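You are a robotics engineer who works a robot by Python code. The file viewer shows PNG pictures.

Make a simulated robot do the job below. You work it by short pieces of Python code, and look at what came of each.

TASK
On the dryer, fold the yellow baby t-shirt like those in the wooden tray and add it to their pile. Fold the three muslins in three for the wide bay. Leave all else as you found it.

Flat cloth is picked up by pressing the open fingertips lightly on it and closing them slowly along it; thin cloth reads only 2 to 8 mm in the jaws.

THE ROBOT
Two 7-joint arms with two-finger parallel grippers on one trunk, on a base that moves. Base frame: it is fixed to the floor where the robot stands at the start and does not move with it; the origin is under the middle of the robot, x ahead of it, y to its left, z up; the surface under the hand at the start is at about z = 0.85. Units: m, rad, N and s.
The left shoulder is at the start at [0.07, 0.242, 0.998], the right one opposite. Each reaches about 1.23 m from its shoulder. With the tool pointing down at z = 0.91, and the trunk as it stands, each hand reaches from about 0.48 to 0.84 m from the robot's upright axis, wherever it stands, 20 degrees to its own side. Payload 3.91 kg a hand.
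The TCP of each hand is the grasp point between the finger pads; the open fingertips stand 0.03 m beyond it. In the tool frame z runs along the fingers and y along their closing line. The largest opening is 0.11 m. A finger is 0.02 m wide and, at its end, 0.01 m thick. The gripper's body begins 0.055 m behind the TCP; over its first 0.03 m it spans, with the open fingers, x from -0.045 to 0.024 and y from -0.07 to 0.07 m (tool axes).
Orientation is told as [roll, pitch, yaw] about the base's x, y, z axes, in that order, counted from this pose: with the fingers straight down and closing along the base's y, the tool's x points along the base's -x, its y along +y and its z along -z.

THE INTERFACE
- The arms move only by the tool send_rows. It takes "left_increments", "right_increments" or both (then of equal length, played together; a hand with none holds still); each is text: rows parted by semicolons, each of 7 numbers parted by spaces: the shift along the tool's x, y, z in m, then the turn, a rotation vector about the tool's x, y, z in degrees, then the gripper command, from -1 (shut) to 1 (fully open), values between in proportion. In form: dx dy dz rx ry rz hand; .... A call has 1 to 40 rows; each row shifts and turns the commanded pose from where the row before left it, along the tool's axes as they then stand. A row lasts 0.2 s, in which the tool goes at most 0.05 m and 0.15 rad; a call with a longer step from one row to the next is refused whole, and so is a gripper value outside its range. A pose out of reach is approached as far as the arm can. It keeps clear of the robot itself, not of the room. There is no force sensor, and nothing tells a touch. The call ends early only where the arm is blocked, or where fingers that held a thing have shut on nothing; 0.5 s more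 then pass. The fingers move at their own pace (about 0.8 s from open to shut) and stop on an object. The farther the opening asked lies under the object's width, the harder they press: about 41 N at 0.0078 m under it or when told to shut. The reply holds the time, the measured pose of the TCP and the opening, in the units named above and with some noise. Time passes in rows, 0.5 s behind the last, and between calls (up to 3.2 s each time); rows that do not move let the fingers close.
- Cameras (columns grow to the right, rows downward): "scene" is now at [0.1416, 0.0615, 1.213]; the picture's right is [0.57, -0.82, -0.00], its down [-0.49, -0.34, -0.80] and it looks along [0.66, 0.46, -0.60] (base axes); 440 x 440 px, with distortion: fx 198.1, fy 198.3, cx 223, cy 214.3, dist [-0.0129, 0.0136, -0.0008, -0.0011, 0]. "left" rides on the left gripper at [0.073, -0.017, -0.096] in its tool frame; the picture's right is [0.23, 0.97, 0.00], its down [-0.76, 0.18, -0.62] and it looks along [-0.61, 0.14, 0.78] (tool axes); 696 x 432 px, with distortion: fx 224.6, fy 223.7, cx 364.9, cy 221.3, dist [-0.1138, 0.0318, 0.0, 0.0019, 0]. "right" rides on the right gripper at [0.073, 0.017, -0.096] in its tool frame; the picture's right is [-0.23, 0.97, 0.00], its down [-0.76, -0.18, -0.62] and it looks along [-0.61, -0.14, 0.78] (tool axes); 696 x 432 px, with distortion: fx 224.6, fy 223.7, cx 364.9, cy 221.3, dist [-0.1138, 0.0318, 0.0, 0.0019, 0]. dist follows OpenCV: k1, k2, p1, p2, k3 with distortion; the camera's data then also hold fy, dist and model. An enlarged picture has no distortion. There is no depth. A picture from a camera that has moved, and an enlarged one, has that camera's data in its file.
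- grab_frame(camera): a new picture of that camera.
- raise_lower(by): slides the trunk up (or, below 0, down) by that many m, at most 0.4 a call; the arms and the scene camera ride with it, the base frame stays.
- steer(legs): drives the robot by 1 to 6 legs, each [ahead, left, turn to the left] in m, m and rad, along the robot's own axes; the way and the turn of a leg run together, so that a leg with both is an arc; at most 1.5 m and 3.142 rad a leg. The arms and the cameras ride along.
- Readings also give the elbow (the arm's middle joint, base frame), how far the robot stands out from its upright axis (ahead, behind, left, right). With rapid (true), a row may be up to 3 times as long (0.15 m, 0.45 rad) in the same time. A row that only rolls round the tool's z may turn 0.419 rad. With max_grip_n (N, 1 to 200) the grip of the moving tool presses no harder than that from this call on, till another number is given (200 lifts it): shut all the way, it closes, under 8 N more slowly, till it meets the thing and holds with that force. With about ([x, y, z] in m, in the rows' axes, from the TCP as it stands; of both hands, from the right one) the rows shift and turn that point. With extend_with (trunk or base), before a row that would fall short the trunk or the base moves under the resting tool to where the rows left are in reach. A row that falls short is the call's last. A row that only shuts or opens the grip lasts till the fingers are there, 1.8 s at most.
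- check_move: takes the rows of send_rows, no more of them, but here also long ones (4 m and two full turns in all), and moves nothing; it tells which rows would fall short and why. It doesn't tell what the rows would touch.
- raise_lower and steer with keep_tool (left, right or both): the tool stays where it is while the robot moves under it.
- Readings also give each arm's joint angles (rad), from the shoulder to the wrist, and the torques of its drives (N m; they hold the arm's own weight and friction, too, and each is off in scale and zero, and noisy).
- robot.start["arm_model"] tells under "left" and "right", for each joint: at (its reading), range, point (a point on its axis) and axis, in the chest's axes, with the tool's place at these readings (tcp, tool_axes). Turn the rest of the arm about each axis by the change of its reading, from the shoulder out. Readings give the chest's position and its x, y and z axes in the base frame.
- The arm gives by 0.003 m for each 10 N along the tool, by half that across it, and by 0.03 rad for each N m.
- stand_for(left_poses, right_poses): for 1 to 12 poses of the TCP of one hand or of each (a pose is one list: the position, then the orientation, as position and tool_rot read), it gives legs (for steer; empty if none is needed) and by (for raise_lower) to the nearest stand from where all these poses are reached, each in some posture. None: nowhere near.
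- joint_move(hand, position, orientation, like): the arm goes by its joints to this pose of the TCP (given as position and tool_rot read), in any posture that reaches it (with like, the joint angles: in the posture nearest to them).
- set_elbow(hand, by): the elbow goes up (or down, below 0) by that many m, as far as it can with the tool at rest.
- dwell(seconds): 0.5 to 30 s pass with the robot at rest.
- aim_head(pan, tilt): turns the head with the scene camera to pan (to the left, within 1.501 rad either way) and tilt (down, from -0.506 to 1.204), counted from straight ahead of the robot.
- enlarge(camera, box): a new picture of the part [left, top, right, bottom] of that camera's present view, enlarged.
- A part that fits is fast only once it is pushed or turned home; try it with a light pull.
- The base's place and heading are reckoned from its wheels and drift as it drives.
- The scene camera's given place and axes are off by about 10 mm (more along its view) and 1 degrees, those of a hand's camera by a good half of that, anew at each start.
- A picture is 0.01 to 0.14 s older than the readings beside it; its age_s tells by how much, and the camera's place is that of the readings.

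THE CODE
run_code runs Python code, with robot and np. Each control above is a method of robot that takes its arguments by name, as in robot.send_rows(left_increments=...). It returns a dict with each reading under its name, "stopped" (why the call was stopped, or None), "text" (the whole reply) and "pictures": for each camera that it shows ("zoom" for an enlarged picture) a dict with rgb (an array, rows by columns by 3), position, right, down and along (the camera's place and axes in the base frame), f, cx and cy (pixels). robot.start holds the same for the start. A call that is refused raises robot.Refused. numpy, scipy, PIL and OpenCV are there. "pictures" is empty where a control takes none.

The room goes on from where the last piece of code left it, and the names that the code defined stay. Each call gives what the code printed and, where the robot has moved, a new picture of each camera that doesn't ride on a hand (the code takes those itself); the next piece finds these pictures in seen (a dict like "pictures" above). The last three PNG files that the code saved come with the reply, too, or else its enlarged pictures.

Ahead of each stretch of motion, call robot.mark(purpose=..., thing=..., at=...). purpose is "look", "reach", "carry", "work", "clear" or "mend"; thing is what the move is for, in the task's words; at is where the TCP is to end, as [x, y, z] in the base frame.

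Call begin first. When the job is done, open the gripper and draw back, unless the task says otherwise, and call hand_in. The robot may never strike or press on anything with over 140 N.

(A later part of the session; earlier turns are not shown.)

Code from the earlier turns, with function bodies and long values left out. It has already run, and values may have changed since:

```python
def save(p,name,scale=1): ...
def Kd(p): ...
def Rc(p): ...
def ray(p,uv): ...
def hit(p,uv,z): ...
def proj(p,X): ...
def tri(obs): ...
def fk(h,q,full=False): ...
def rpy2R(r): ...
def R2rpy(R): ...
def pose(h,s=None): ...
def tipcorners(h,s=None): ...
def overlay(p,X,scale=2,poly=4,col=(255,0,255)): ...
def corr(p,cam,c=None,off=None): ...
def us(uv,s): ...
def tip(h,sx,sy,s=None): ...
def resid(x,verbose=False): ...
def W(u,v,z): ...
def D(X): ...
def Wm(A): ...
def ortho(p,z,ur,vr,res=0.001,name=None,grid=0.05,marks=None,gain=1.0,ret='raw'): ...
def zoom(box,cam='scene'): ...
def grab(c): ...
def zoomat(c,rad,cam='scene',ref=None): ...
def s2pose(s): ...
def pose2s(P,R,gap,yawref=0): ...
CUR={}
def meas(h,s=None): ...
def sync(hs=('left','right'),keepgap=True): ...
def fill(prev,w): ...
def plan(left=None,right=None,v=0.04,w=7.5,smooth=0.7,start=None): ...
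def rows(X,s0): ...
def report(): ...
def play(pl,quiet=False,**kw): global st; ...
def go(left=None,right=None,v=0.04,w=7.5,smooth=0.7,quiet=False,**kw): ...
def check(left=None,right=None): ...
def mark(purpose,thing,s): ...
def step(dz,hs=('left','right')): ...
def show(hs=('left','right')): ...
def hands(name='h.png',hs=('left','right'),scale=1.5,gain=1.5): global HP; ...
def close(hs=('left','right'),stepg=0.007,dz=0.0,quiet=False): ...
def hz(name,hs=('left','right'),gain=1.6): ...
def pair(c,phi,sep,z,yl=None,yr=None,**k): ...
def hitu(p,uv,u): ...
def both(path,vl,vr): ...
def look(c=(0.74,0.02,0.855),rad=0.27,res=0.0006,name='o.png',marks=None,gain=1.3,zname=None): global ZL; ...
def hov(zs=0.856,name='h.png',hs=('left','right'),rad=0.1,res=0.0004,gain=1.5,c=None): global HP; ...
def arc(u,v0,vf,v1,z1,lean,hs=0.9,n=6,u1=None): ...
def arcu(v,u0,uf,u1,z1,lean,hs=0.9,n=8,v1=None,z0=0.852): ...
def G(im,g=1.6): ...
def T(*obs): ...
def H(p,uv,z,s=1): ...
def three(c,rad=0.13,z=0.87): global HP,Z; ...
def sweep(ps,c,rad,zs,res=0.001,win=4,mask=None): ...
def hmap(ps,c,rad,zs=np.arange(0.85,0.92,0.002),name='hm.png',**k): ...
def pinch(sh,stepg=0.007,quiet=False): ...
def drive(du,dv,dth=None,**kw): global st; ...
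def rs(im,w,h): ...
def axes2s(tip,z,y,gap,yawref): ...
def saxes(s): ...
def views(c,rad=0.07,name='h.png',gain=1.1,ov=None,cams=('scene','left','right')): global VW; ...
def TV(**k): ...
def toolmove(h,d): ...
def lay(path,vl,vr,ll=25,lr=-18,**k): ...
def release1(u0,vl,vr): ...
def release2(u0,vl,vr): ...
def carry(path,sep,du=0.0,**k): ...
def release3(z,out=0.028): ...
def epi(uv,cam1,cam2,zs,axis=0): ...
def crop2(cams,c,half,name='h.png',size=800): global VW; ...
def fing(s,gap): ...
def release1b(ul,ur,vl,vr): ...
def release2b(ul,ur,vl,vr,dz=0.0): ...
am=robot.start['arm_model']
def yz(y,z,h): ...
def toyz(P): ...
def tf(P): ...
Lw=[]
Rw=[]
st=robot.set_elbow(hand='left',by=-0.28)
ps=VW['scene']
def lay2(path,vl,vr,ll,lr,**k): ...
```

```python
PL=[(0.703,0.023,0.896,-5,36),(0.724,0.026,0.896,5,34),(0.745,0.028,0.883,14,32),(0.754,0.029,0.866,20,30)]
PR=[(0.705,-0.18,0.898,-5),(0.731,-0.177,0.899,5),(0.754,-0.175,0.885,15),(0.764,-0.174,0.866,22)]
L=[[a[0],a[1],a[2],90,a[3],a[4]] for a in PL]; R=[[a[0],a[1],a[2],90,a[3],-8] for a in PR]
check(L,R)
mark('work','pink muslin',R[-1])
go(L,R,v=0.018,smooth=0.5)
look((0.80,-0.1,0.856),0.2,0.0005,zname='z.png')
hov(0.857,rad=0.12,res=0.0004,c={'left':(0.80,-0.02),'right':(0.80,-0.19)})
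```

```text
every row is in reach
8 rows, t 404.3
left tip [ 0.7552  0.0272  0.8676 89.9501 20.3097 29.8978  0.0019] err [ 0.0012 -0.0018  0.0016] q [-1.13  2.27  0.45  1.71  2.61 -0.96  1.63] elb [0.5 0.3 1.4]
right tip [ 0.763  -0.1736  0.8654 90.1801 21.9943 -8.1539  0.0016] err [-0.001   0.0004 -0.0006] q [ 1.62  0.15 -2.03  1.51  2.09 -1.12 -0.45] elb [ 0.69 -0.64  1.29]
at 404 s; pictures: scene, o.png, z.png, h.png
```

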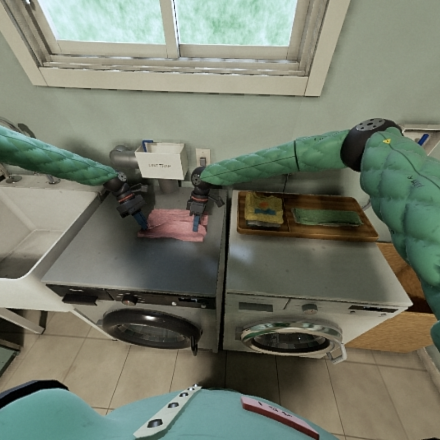

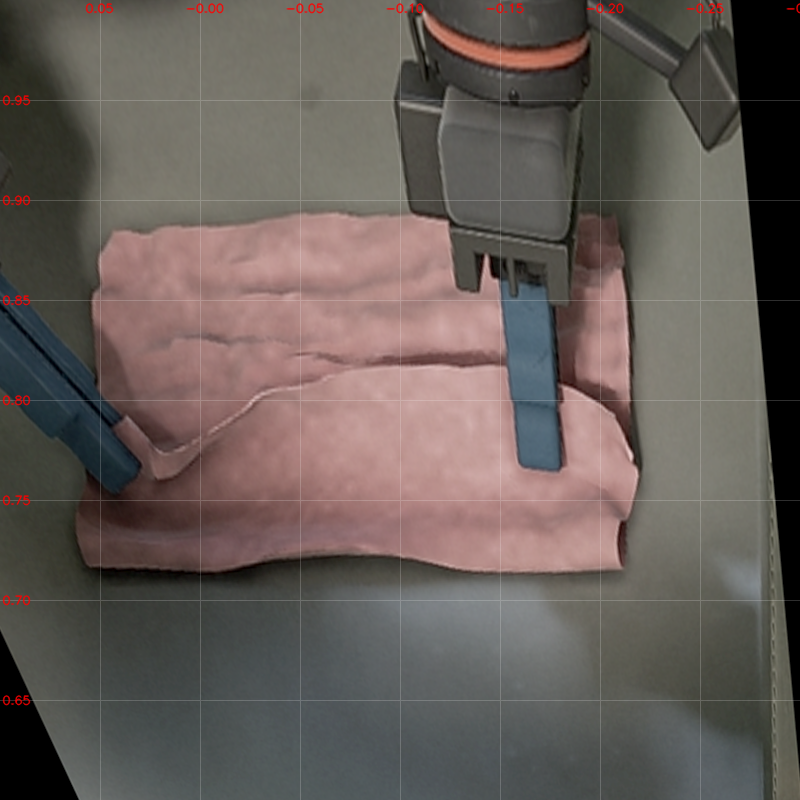

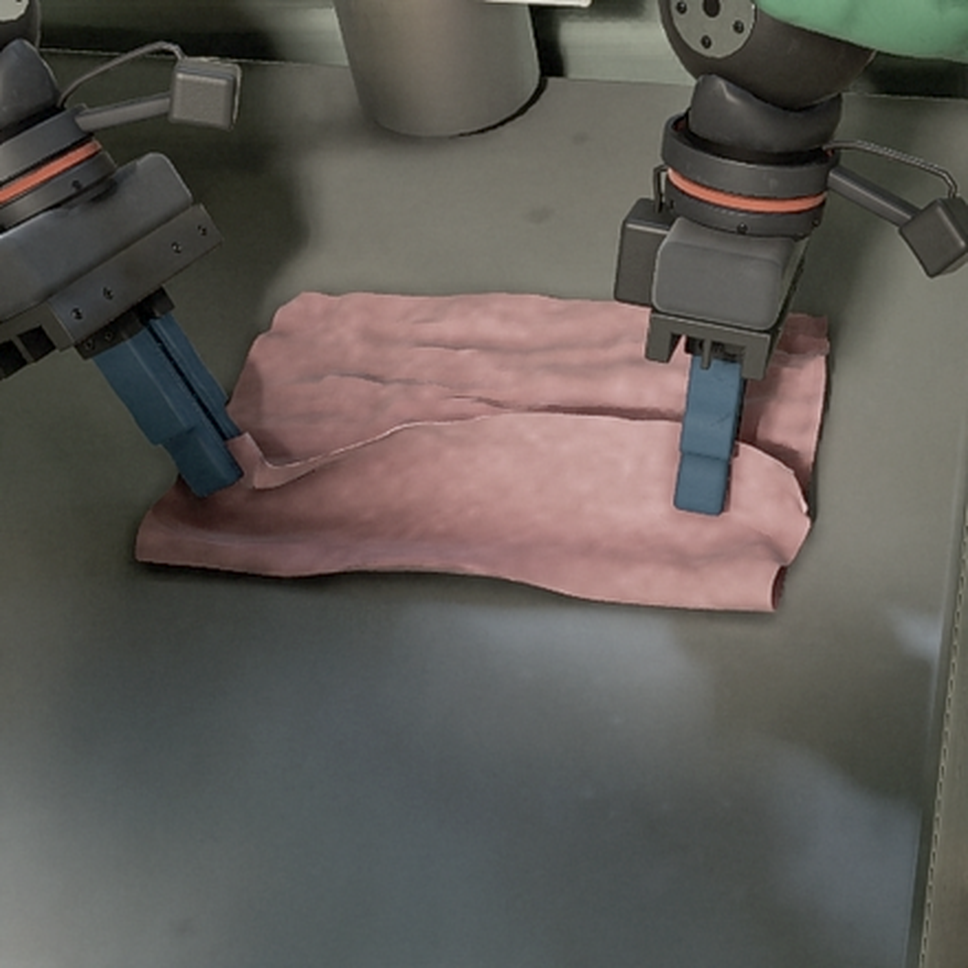

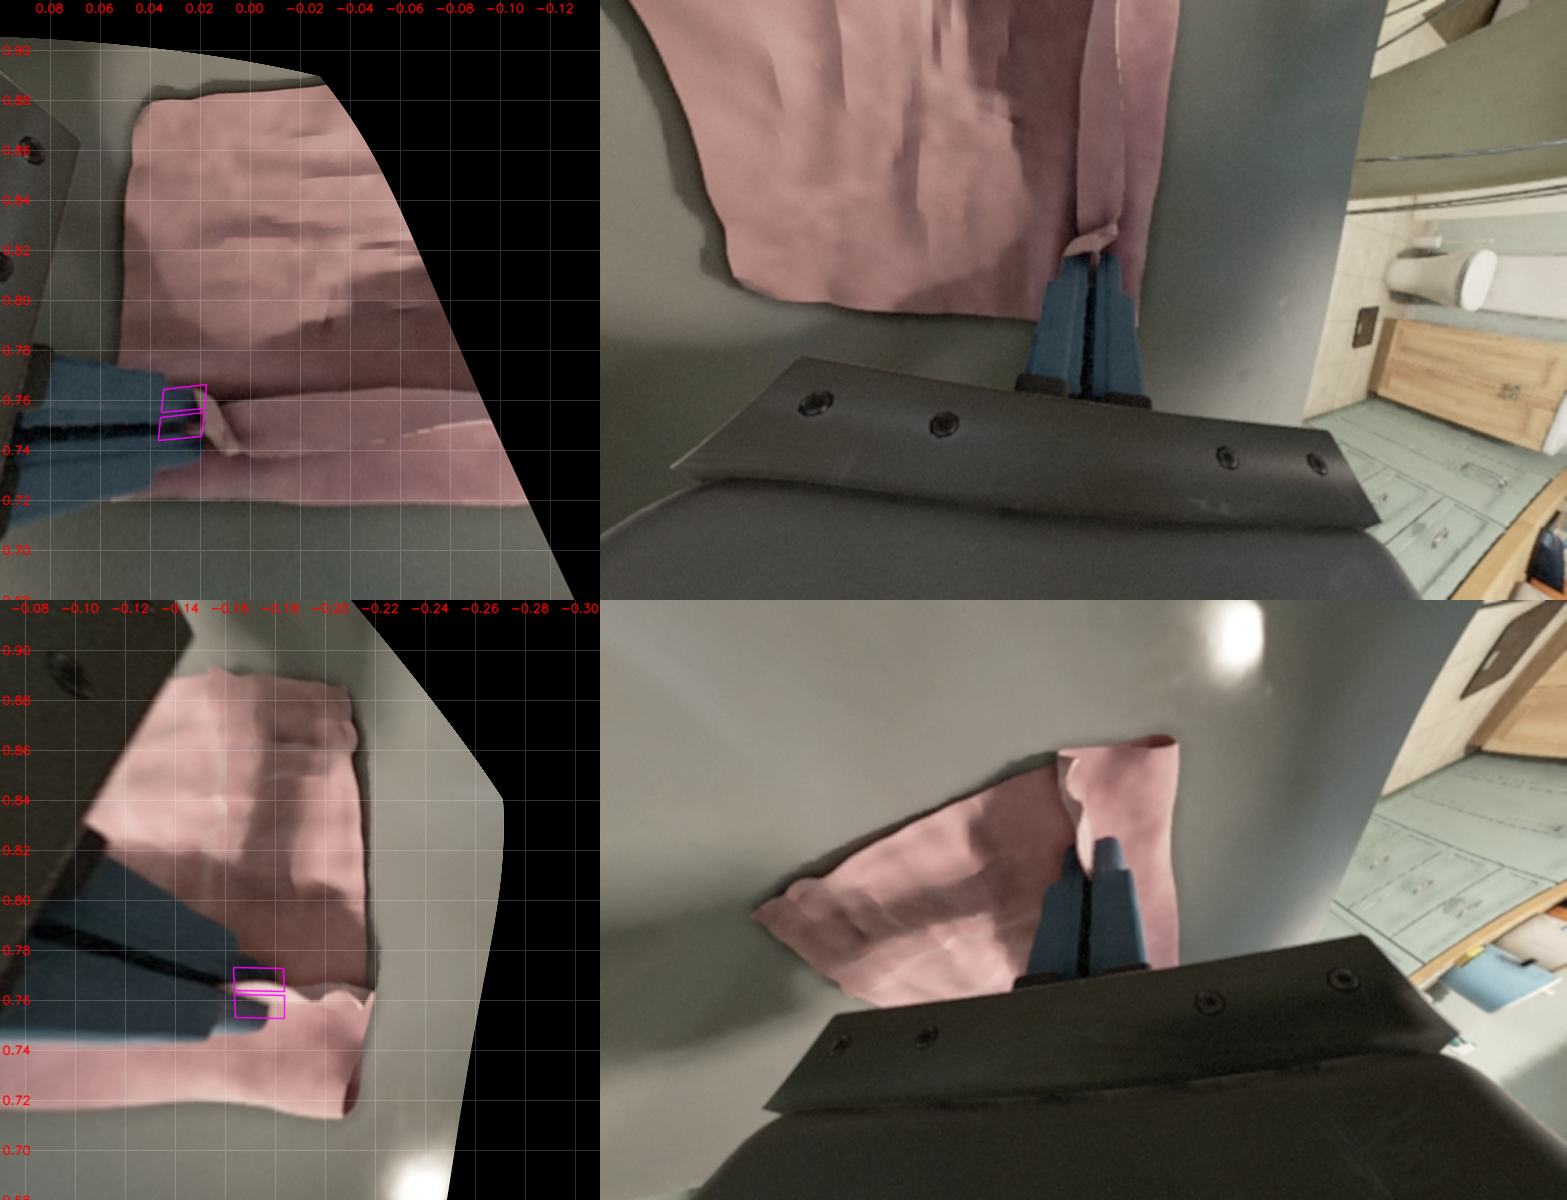

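```python
L=[[0.764,0.027,0.869,90,14,24,0.022],[0.785,0.016,0.871,90,6,15,0.028],[0.808,0.012,0.874,90,2,8,0.03],[0.83,0.018,0.892,90,0,3,0.032],[0.869,0.028,0.888,90,0,0,0.032]]
R=[[0.774,-0.174,0.868,90,14,-6,0.022],[0.794,-0.176,0.870,90,6,-4,0.028],[0.814,-0.18,0.874,90,2,-2,0.03],[0.836,-0.187,0.892,90,0,-1,0.032],[0.874,-0.197,0.888,90,0,0,0.032]]
check(L,R)
mark('clear','pink muslin',R[3])
go(L[:4],R[:4],v=[0.007,0.012,0.012,0.02],smooth=0.4,quiet=True)
mark('reach','pink muslin far corners',[0.874,-0.197,0.848])
go(L[4:],R[4:],v=0.02)
look((0.80,-0.1,0.856),0.2,0.0005,zname='z.png')
hov(0.855,rad=0.1,res=0.0004,c={'left':(0.85,0.01),'right':(0.85,-0.19)})
```

```text
every row is in reach
4 rows, t 407.8
left tip [ 0.8696  0.0274  0.8878 89.9278  0.2292 -0.0003  0.0319] err [ 0.0006 -0.0006 -0.0002] q [-1.06  2.47  0.45  1.72  1.96 -0.79  2.25] elb [0.55 0.22 1.46]
right tip [ 0.8733 -0.1959  0.8874 90.1     0.2294 -0.1142  0.0316] err [-0.0007  0.0011 -0.0006] q [ 1.75  0.08 -2.14  1.45  1.84 -1.04 -0.34] elb [ 0.68 -0.6   1.36]
at 408 s; pictures: scene, o.png, z.png, h.png
```

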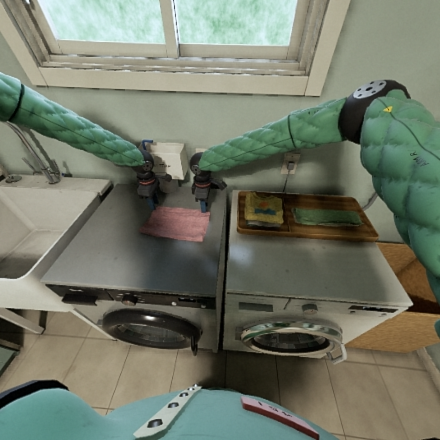

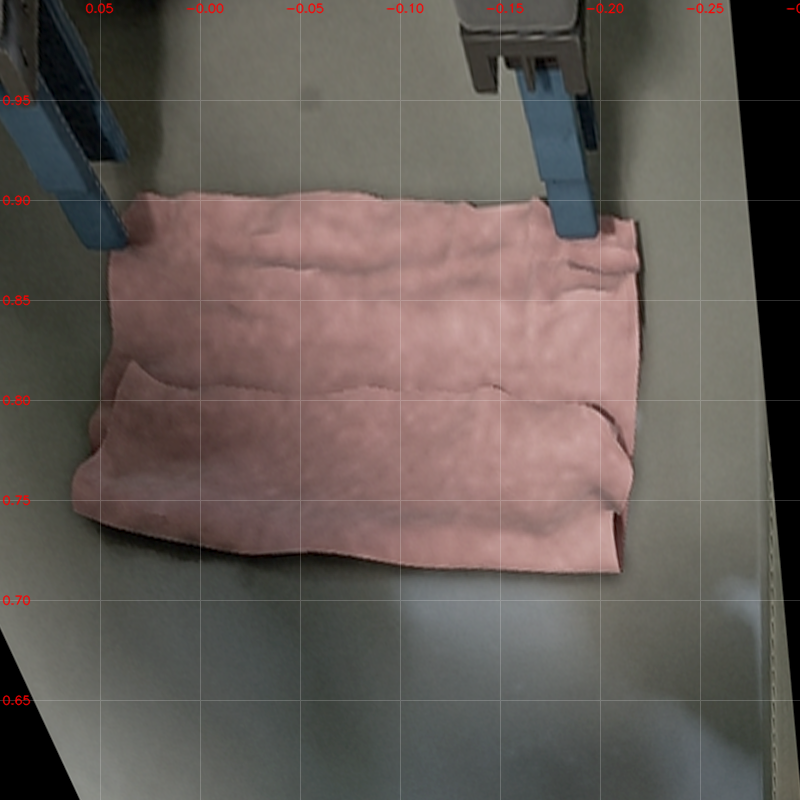

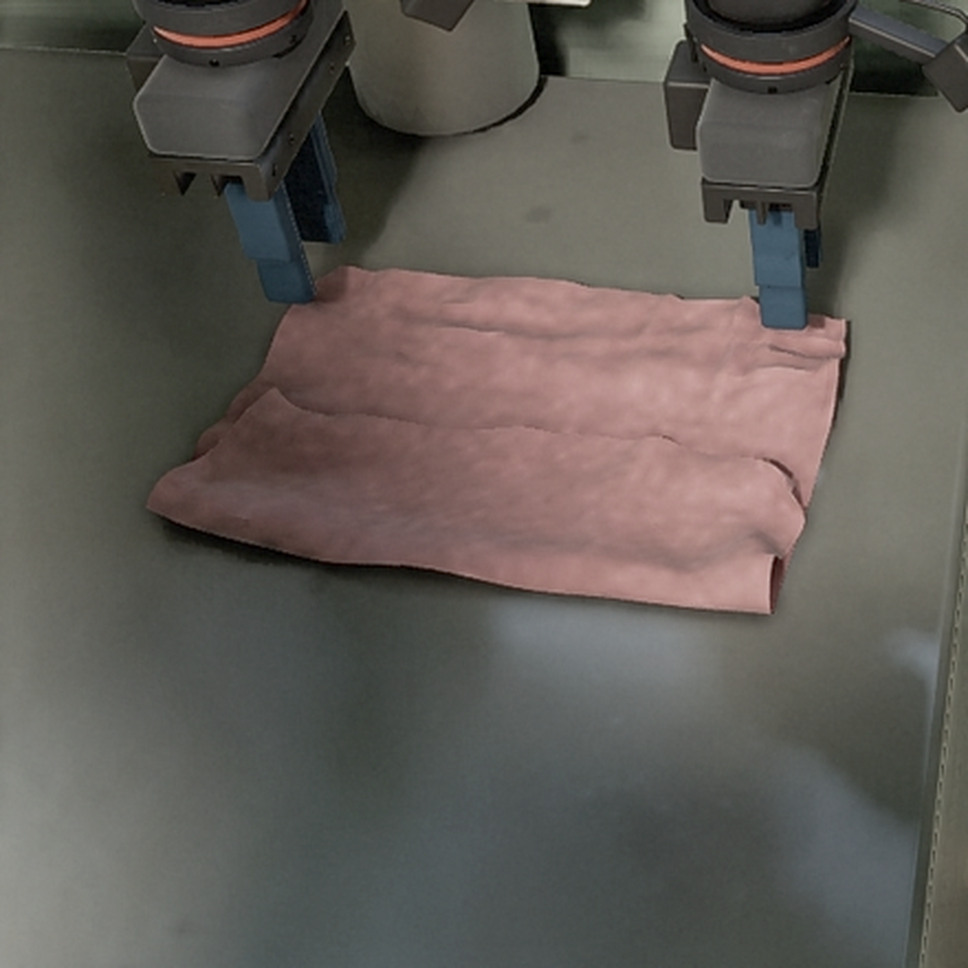

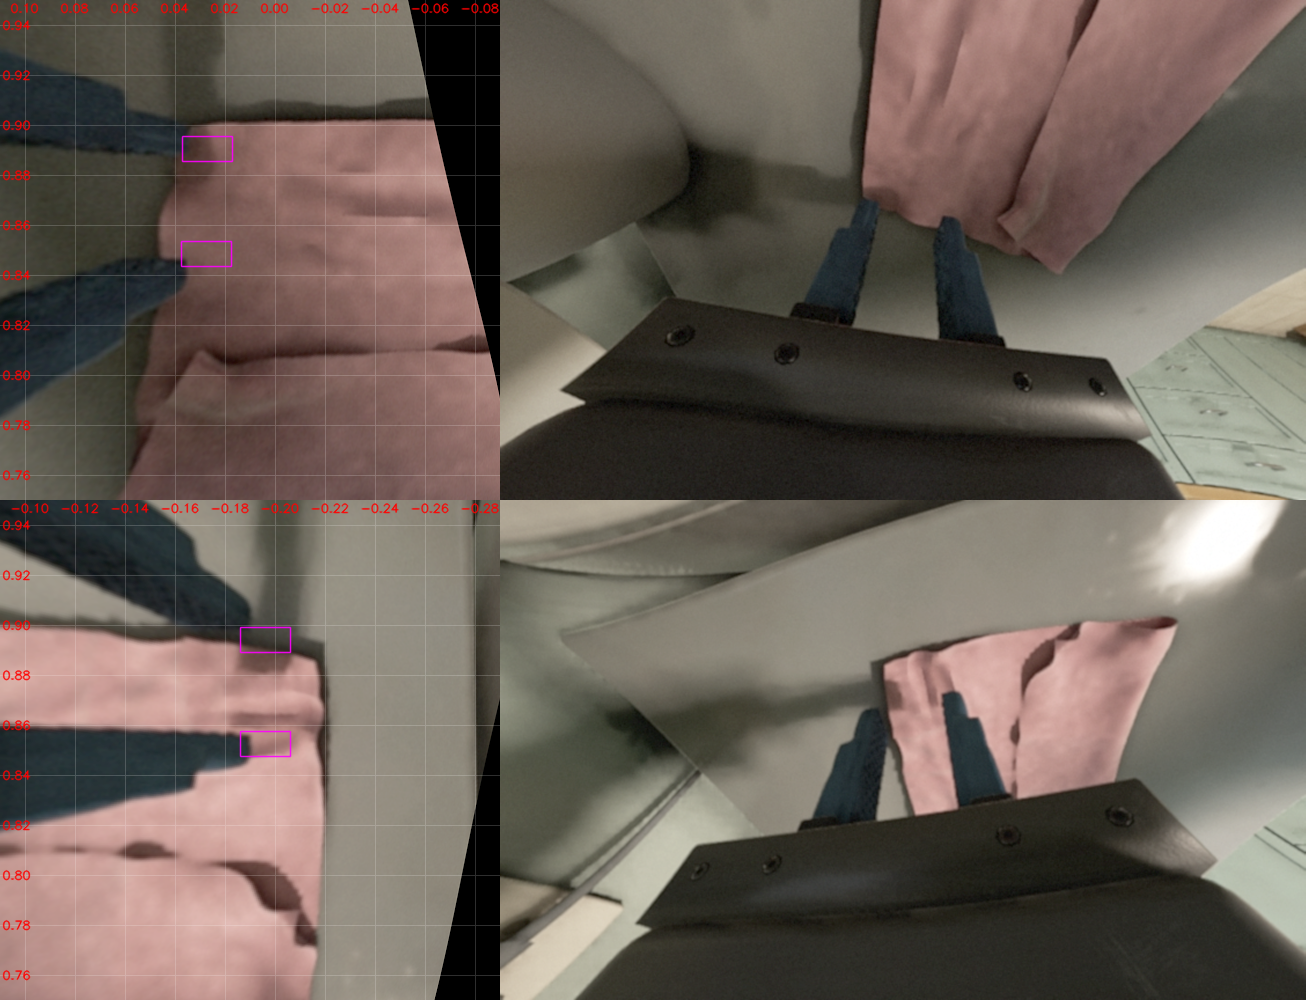

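```python
A_l=arcu(0.024,0.874,0.818,0.765,0.866,-22,0.85,n=6,v1=0.036); A_r=arcu(-0.204,0.862,0.805,0.751,0.866,-22,0.85,n=6,v1=-0.2)
check([[0.888,0.024,0.849],[0.874,0.024,0.849]]+A_l+[[0.71,0.036,0.866,90,0,0],[0.77,0.04,0.9,0,0,0],[0.77,0.04,0.85],[0.8,-0.1,1.0],[0.86,-0.44,1.0],[0.897,-0.62,0.88]],None)
go(left=[[0.886,0.0245,0.869],[0.888,0.024,0.849]],right=[[0.876,-0.204,0.868],[0.876,-0.205,0.848]],v=0.015,smooth=0.4)
pinch({'left':(-0.014,0),'right':(-0.014,0)})
hz('h.png',('left','right'))
look((0.80,-0.1,0.856),0.2,0.0005,zname='z.png')
```

```text
left hand would fall short: row 13, 14 (row 13: the arm would meet the other arm; short by 0.321 m and 0.0 rad; another posture of the arm reaches the last pose; with extend_with the robot looks for a place from which the rows are in reach)
5 rows, t 409.2
left tip [ 0.8884  0.0228  0.8514 89.928   0.1144 -0.1147  0.0316] err [ 0.0004 -0.0012  0.0024] q [-1.13  2.53  0.44  1.65  2.01 -0.73  2.21] elb [0.58 0.2  1.44]
right tip [ 0.8756 -0.2043  0.8502 90.2145  0.1723 -0.1139  0.0316] err [-0.0004  0.0007  0.0022] q [ 1.71  0.08 -2.17  1.43  1.82 -1.01 -0.35] elb [ 0.69 -0.6   1.33]
7 rows, t 410.6
left tip [ 0.8763  0.0224  0.8514 89.8132  0.1146 -0.0004  0.0086] err [ 0.0023 -0.0016  0.0024] q [-1.13  2.5   0.44  1.68  1.96 -0.74  2.24] elb [0.57 0.21 1.44]
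right tip [ 0.8627 -0.2039  0.8502 90.2141  0.1715  0.1152  0.0019] err [0.0007 0.0011 0.0022] q [ 1.72  0.08 -2.17  1.46  1.81 -1.01 -0.32] elb [ 0.68 -0.6   1.34]
at 411 s; pictures: scene, h.png, o.png, z.png
```

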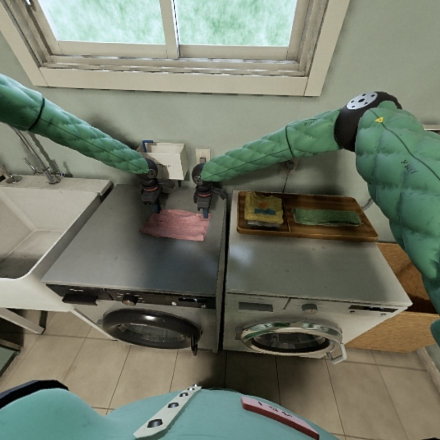

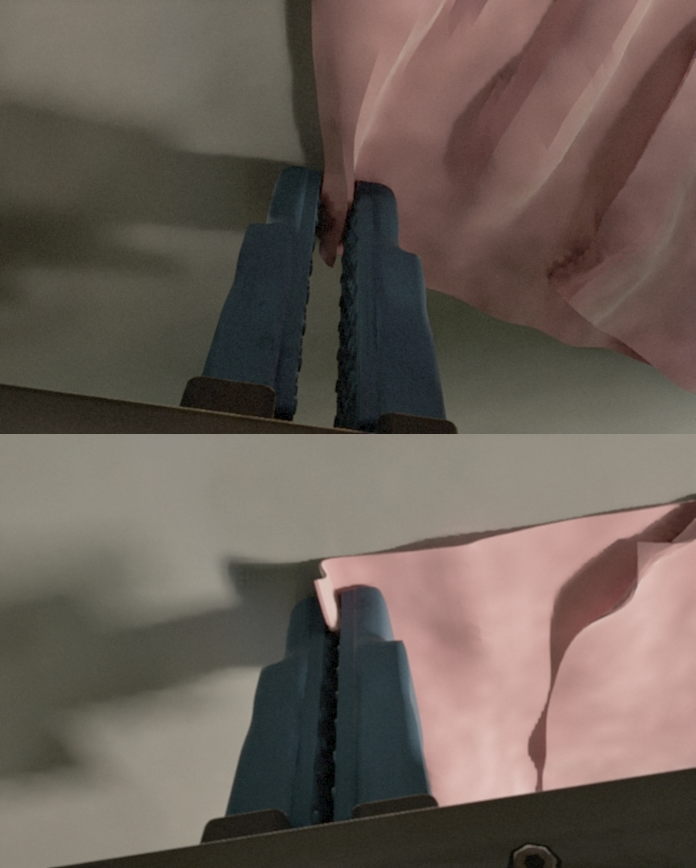

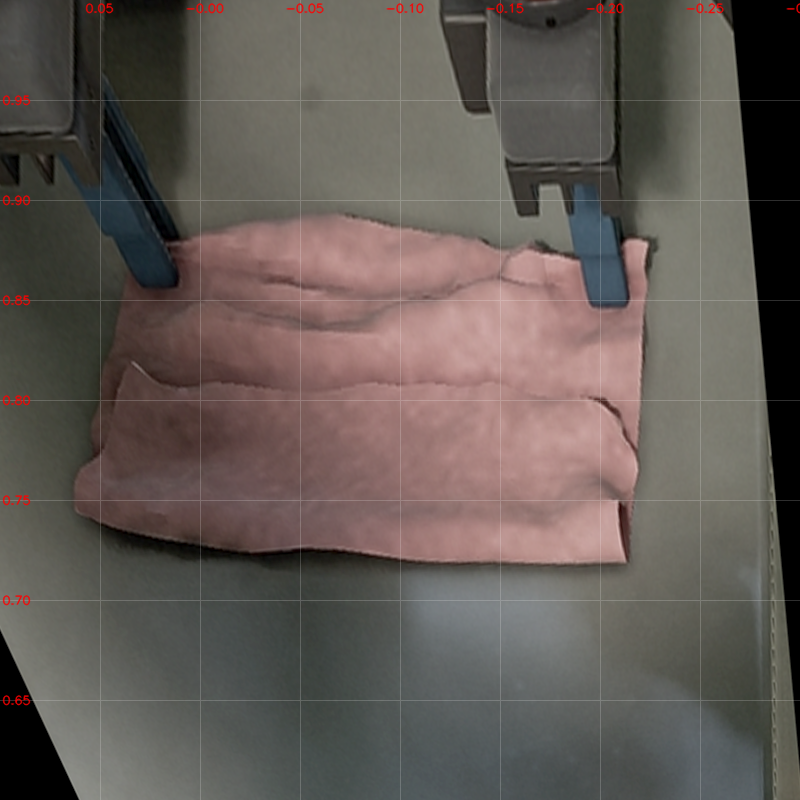

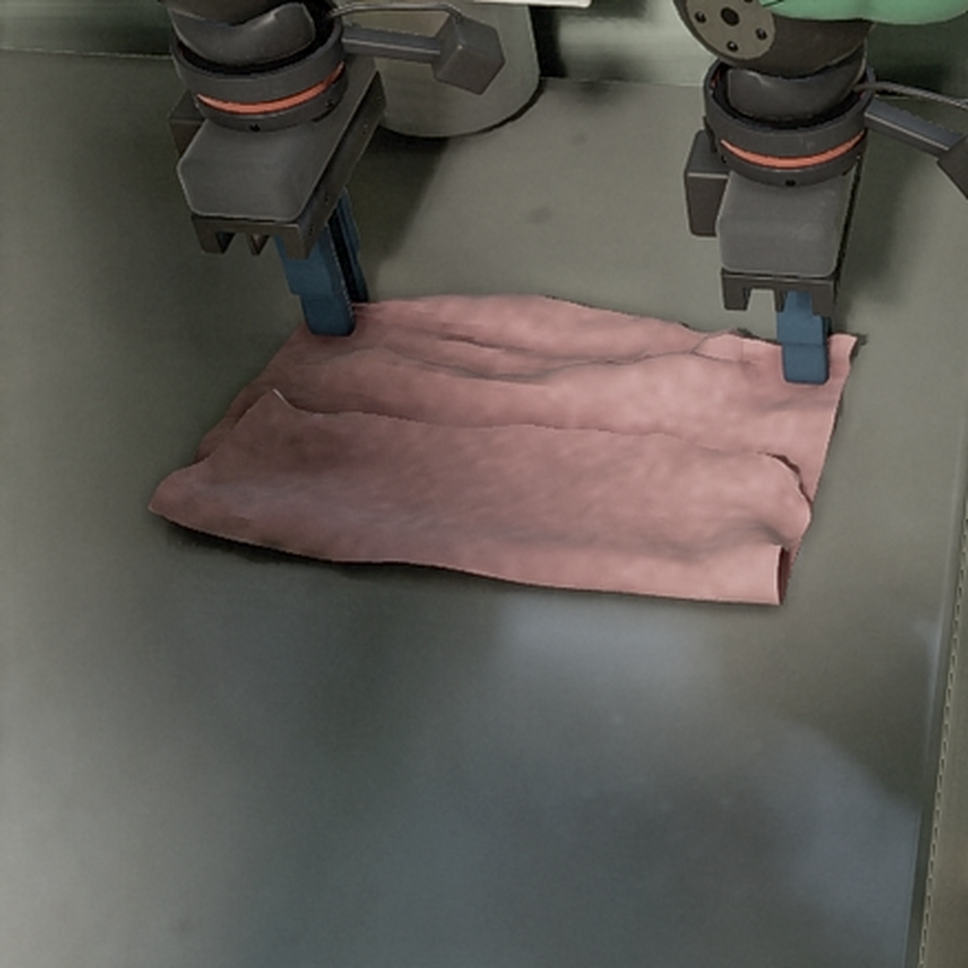

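```python
mark('work','pink muslin',[0.751,-0.2,0.866])
A_l=arcu(0.024,0.874,0.818,0.765,0.867,-22,0.85,n=6,v1=0.034); A_r=arcu(-0.205,0.862,0.805,0.752,0.866,-22,0.85,n=6,v1=-0.2)
go(left=A_l,right=A_r,v=0.018,smooth=0.5)
look((0.80,-0.1,0.86),0.2,0.0005,zname='z.png')
hov(0.86,rad=0.1,res=0.0004,c={'left':(0.77,0.01),'right':(0.77,-0.19)})
```

```text
11 rows, t 413.9
left tip [  0.7671   0.0331   0.8658  89.858  -22.1154   0.2898   0.0089] err [ 0.0021 -0.0009 -0.0012] q [-1.04  2.2   0.43  2.12  0.94 -0.69  3.02] elb [0.46 0.33 1.42]
right tip [  0.7516  -0.1988   0.8652  89.9629 -22.0016  -0.1032   0.0019] err [-0.0004  0.0012 -0.0008] q [ 1.83  0.05 -2.25  1.89  1.17 -0.98  0.43] elb [ 0.68 -0.59  1.4 ]
at 414 s; pictures: scene, o.png, z.png, h.png
```

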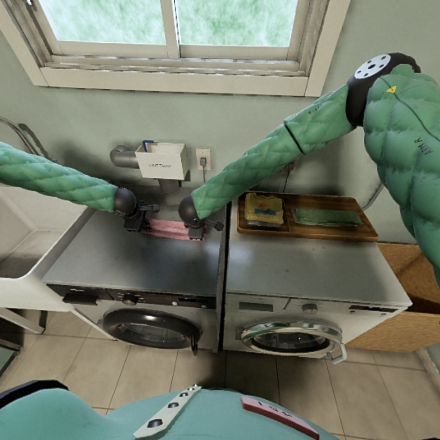

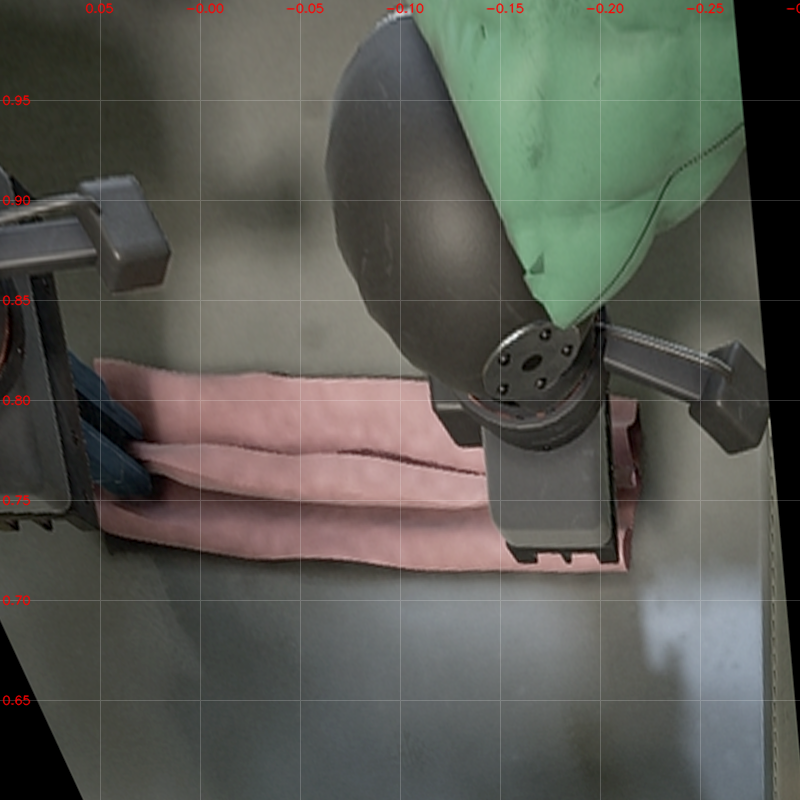

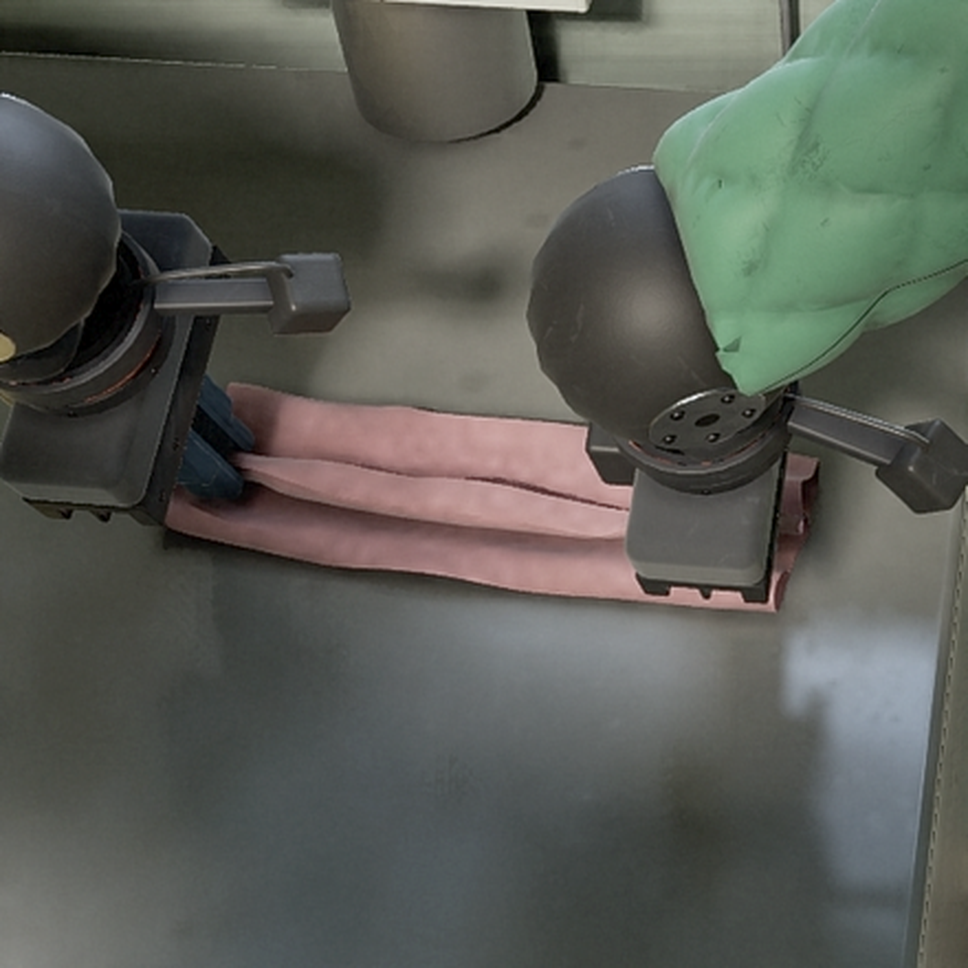

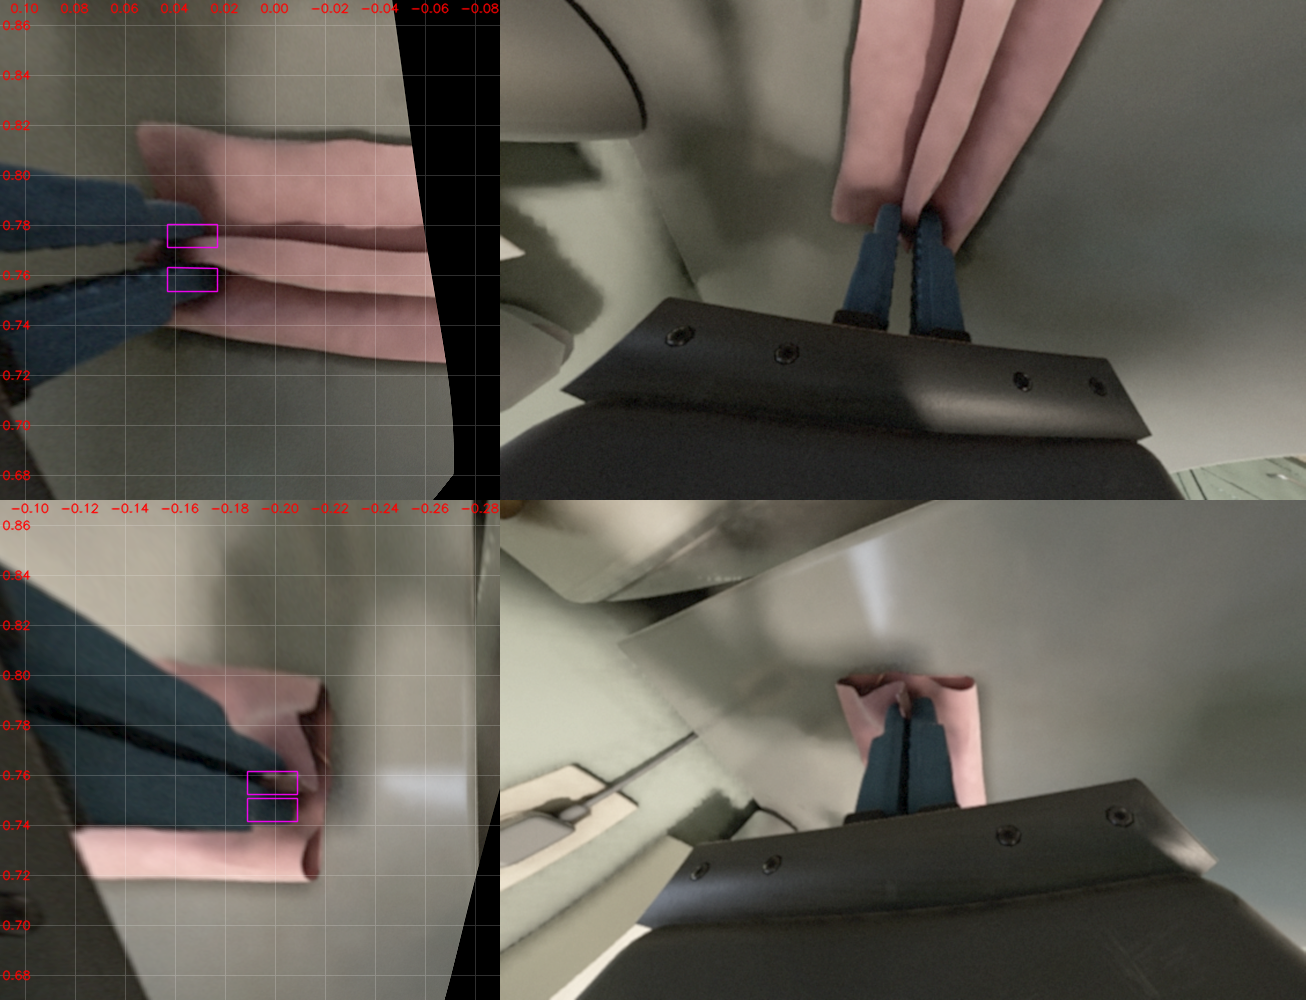

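```python
path=[(-0.004,0.862,-20,0.0),(-0.016,0.863,-12,0.024),(-0.04,0.861,-3,0.024),(-0.058,0.867,0,0.026),(-0.055,0.896,0,0.032)]
L=[[0.765+p_[0],0.034,p_[1]+0.001,90,p_[2],0,p_[3]] for p_ in path]; R=[[0.752+p_[0],-0.2,p_[1],90,p_[2],0,p_[3]] for p_ in path]
L2=[[0.715,0.05,0.93,60,0,0,0.036],[0.72,0.07,0.965,30,0,0,0.038]]; R2=[[0.74,-0.207,0.905,35,0,0,0.036],[0.757,-0.207,0.886,0,0,0,0.038]]
check(L+L2,R+R2)
mark('clear','pink muslin',R[-1])
go(L,R,v=[0.006,0.007,0.010,0.012,0.02],smooth=0.4,quiet=True)
mark('reach','pink muslin ends',[0.757,-0.207,0.848])
go(L2,R2,v=0.025,w=7.5)
look((0.80,-0.1,0.857),0.2,0.0005,zname='z.png')
hov(0.857,rad=0.1,res=0.0004,c={'left':(0.77,0.01),'right':(0.77,-0.19)})
```

```text
every row is in reach
14 rows, t 420.4
left tip [ 0.7212  0.0698  0.964  29.9966  0.042   0.1565  0.0362] err [ 0.0012 -0.0002 -0.001 ] q [-0.78  2.17  0.36  2.09  1.72 -0.94  1.35] elb [0.4  0.34 1.48]
right tip [ 0.7567 -0.2057  0.8848  0.0881  0.0003 -0.1719  0.0359] err [-0.0003  0.0013 -0.0012] q [ 1.84  0.1  -2.21  1.75  1.76 -0.93  1.48] elb [ 0.67 -0.61  1.4 ]
at 420 s; pictures: scene, o.png, z.png, h.png
```

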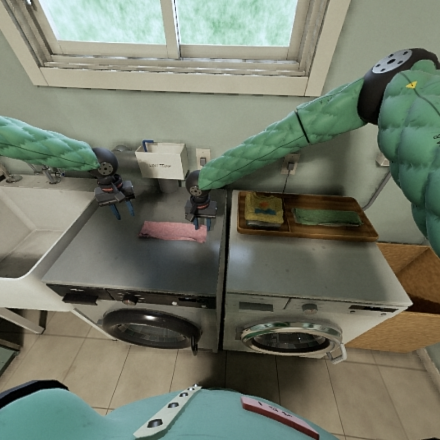

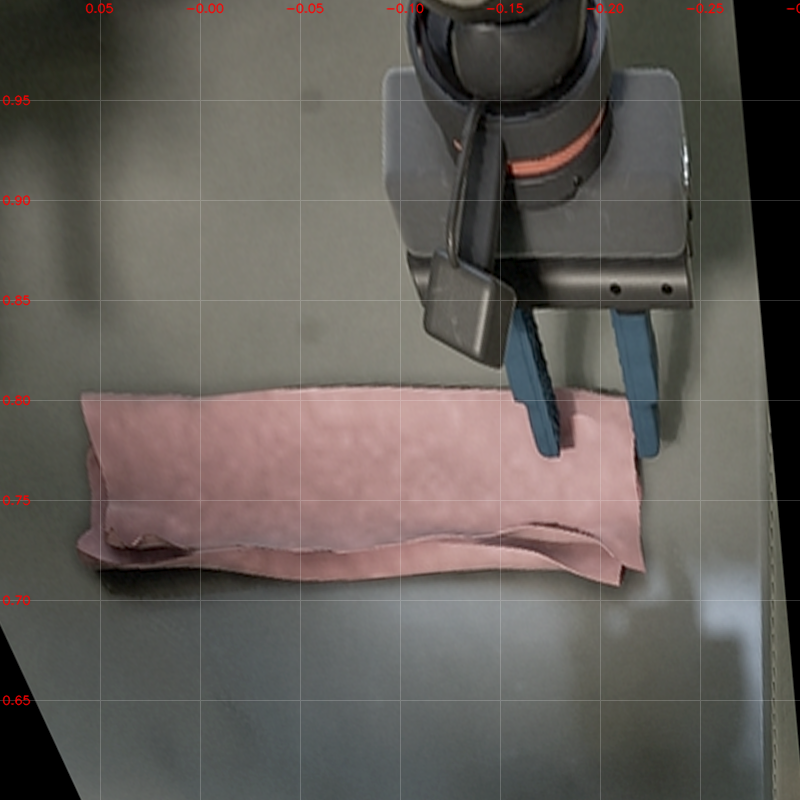

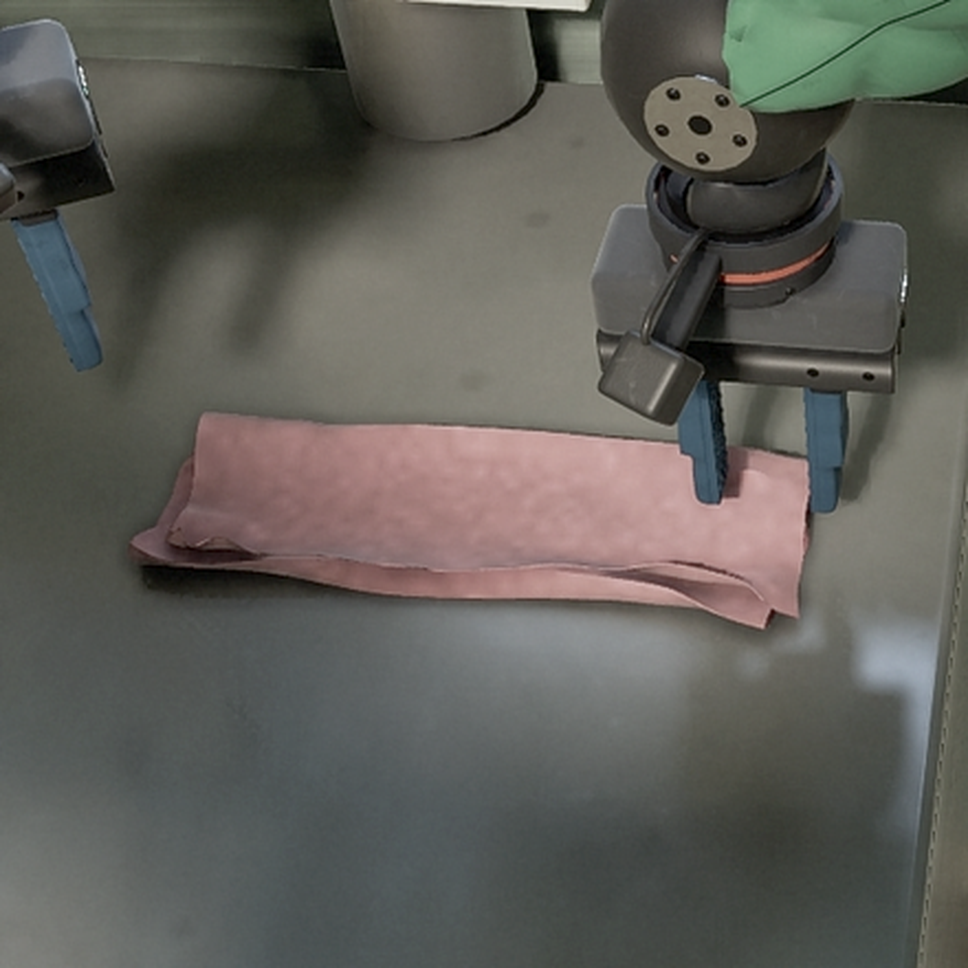

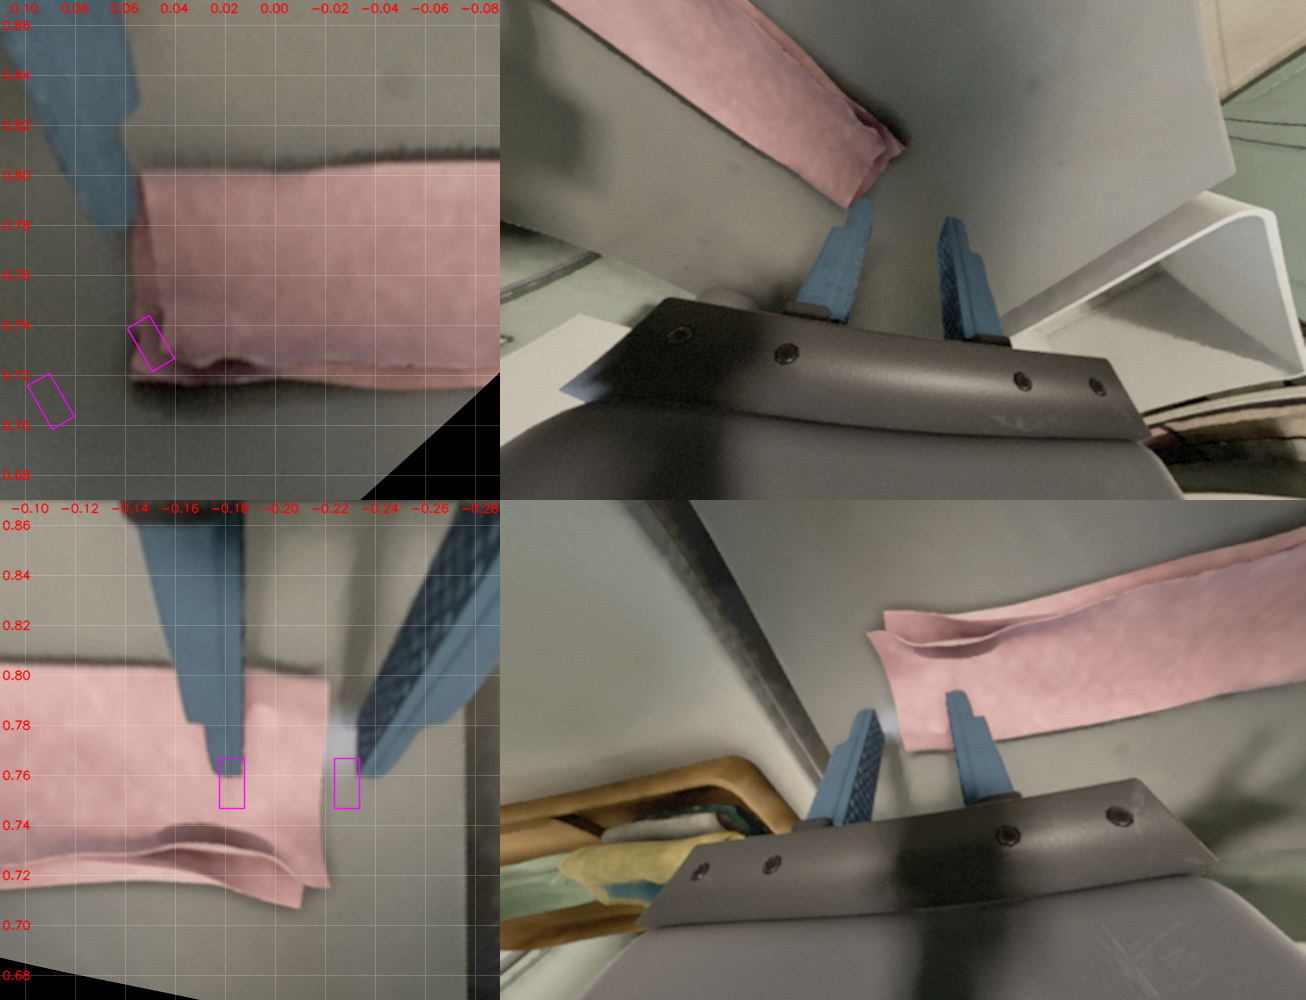

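```python
from scipy.spatial.transform import Rotation as Rot
print([k for k in st if k not in('pictures','text')])
for k in st:
    if 'chest' in k: print(k,st[k])
def fk(h,q):
    m=am[h]; P=np.array(m['point'],float); A=np.array(m['axis'],float); dq=np.array(q)-np.array(m['at'])
    X=np.vstack([P,m['tcp'],np.array(m['tcp'])+0.03*np.array(m['tool_axes'][2])])
    for i in range(7):
        R=Rot.from_rotvec(A[i]/np.linalg.norm(A[i])*dq[i]).as_matrix(); o=X[i].copy()
        X[i+1:]=(X[i+1:]-o)@R.T+o; A[i+1:]=A[i+1:]@R.T
    return X
```

```text
['stopped', 'time_s', 'left_position', 'left_tool_rot', 'left_finger_gap', 'left_joint angles', 'left_joint torques', 'left_elbow', 'right_position', 'right_tool_rot', 'right_finger_gap', 'right_joint angles', 'right_joint torques', 'right_elbow', "left joints allow a turn about the tool's z of", "right joints allow a turn about the tool's z of", 'trunk travel left (down, up)', 'robot x, y, heading', 'stands out', 'chest position', 'chest axes', 'head pan, tilt']
chest position [0.2104, -0.2743, 1.278]
chest axes [[0.9304, 0.3664, -0.0095], [-0.3664, 0.9304, -0.004], [0.0073, 0.0072, 0.9999]]
at 420 s; pictures: none, as the robot has not moved
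```

```python
def fkD(h,q):
    X=fk(h,q); return D(np.array(st['chest position'])+X@np.array(st['chest axes']))
q0=np.array(st['left_joint angles']); q1=np.array([1.14,1.12,-1.25,1.98,1.36,-1.55,0.82])
for f in np.linspace(0,1,9):
    X=fkD('left',q0+(q1-q0)*f); print(round(f,2),'elb',X[3].round(2),'wrist',X[5].round(2),'tip',X[8].round(3))
```

```text
0.0 elb [0.41 0.34 1.48] wrist [0.71 0.07 1.19] tip [0.716 0.067 0.971]
0.12 elb [0.32 0.38 1.48] wrist [0.69 0.16 1.22] tip [0.7   0.168 1.   ]
0.25 elb [0.25 0.41 1.44] wrist [0.66 0.22 1.22] tip [0.673 0.234 1.004]
0.38 elb [0.2  0.43 1.38] wrist [0.64 0.26 1.2 ] tip [0.652 0.262 0.985]
0.5 elb [0.19 0.44 1.31] wrist [0.64 0.26 1.18] tip [0.648 0.255 0.956]
0.62 elb [0.21 0.44 1.24] wrist [0.66 0.24 1.15] tip [0.665 0.217 0.93 ]
0.75 elb [0.26 0.43 1.19] wrist [0.69 0.18 1.14] tip [0.696 0.159 0.918]
0.88 elb [0.33 0.41 1.17] wrist [0.73 0.11 1.14] tip [0.736 0.09  0.926]
1.0 elb [0.41 0.37 1.18] wrist [0.77 0.02 1.17] tip [0.775 0.022 0.954]
at 420 s; pictures: none, as the robot has not moved
```

```python
tgt=np.array([0.755,0.044,0.955,0,0,0,0.038]); P,R_=s2pose(tgt)
mark('reach','pink muslin ends',[0.757,0.043,0.849])
st=robot.joint_move(hand='left',position=[float(x) for x in P],orientation=[0.0,0.0,float(np.radians(22.2))],like=[float(x) for x in q1]); print(st['stopped'])
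sync(['left']); CUR['left'][6]=0.038; report(); print(CUR)
```

```text
None
left tip [0.7546 0.0441 0.9551 0.0311 0.2291 0.172  0.0362] err [0. 0. 0.] q [ 1.11  1.17 -1.21  2.02  1.38 -1.58  0.83] elb [0.38 0.38 1.18]
right tip [ 0.7568 -0.2057  0.8847  0.0881  0.0003 -0.1719  0.0359] err [-0.0002  0.0013 -0.0013] q [ 1.84  0.1  -2.21  1.75  1.76 -0.93  1.48] elb [ 0.67 -0.61  1.4 ]
{'left': array([0.7546, 0.0441, 0.9551, 0.0311, 0.2291, 0.172 , 0.038 ]), 'right': array([ 0.757, -0.207,  0.886,  0.   ,  0.   ,  0.   ,  0.038])}
at 428 s; pictures: scene
```

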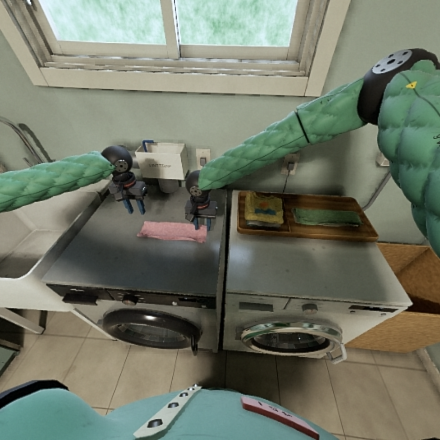

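```python
go(left=[[0.757,0.043,0.885,0,0,0,0.038]],v=0.025)
hov(0.857,rad=0.08,res=0.0004,c={'left':(0.76,0.03),'right':(0.76,-0.2)})
```

```text
5 rows, t 429.4
left tip [ 0.7575  0.0427  0.8845 -0.0267 -0.1145  0.1719  0.0362] err [ 0.0005 -0.0003 -0.0005] q [ 1.02  1.15 -1.24  1.98  1.29 -1.5   0.82] elb [0.38 0.38 1.16]
right tip [ 0.7568 -0.2058  0.8848  0.0881  0.0003 -0.1719  0.0359] err [-0.0002  0.0012 -0.0012] q [ 1.84  0.1  -2.21  1.75  1.76 -0.93  1.48] elb [ 0.67 -0.61  1.4 ]
at 429 s; pictures: scene, h.png
```

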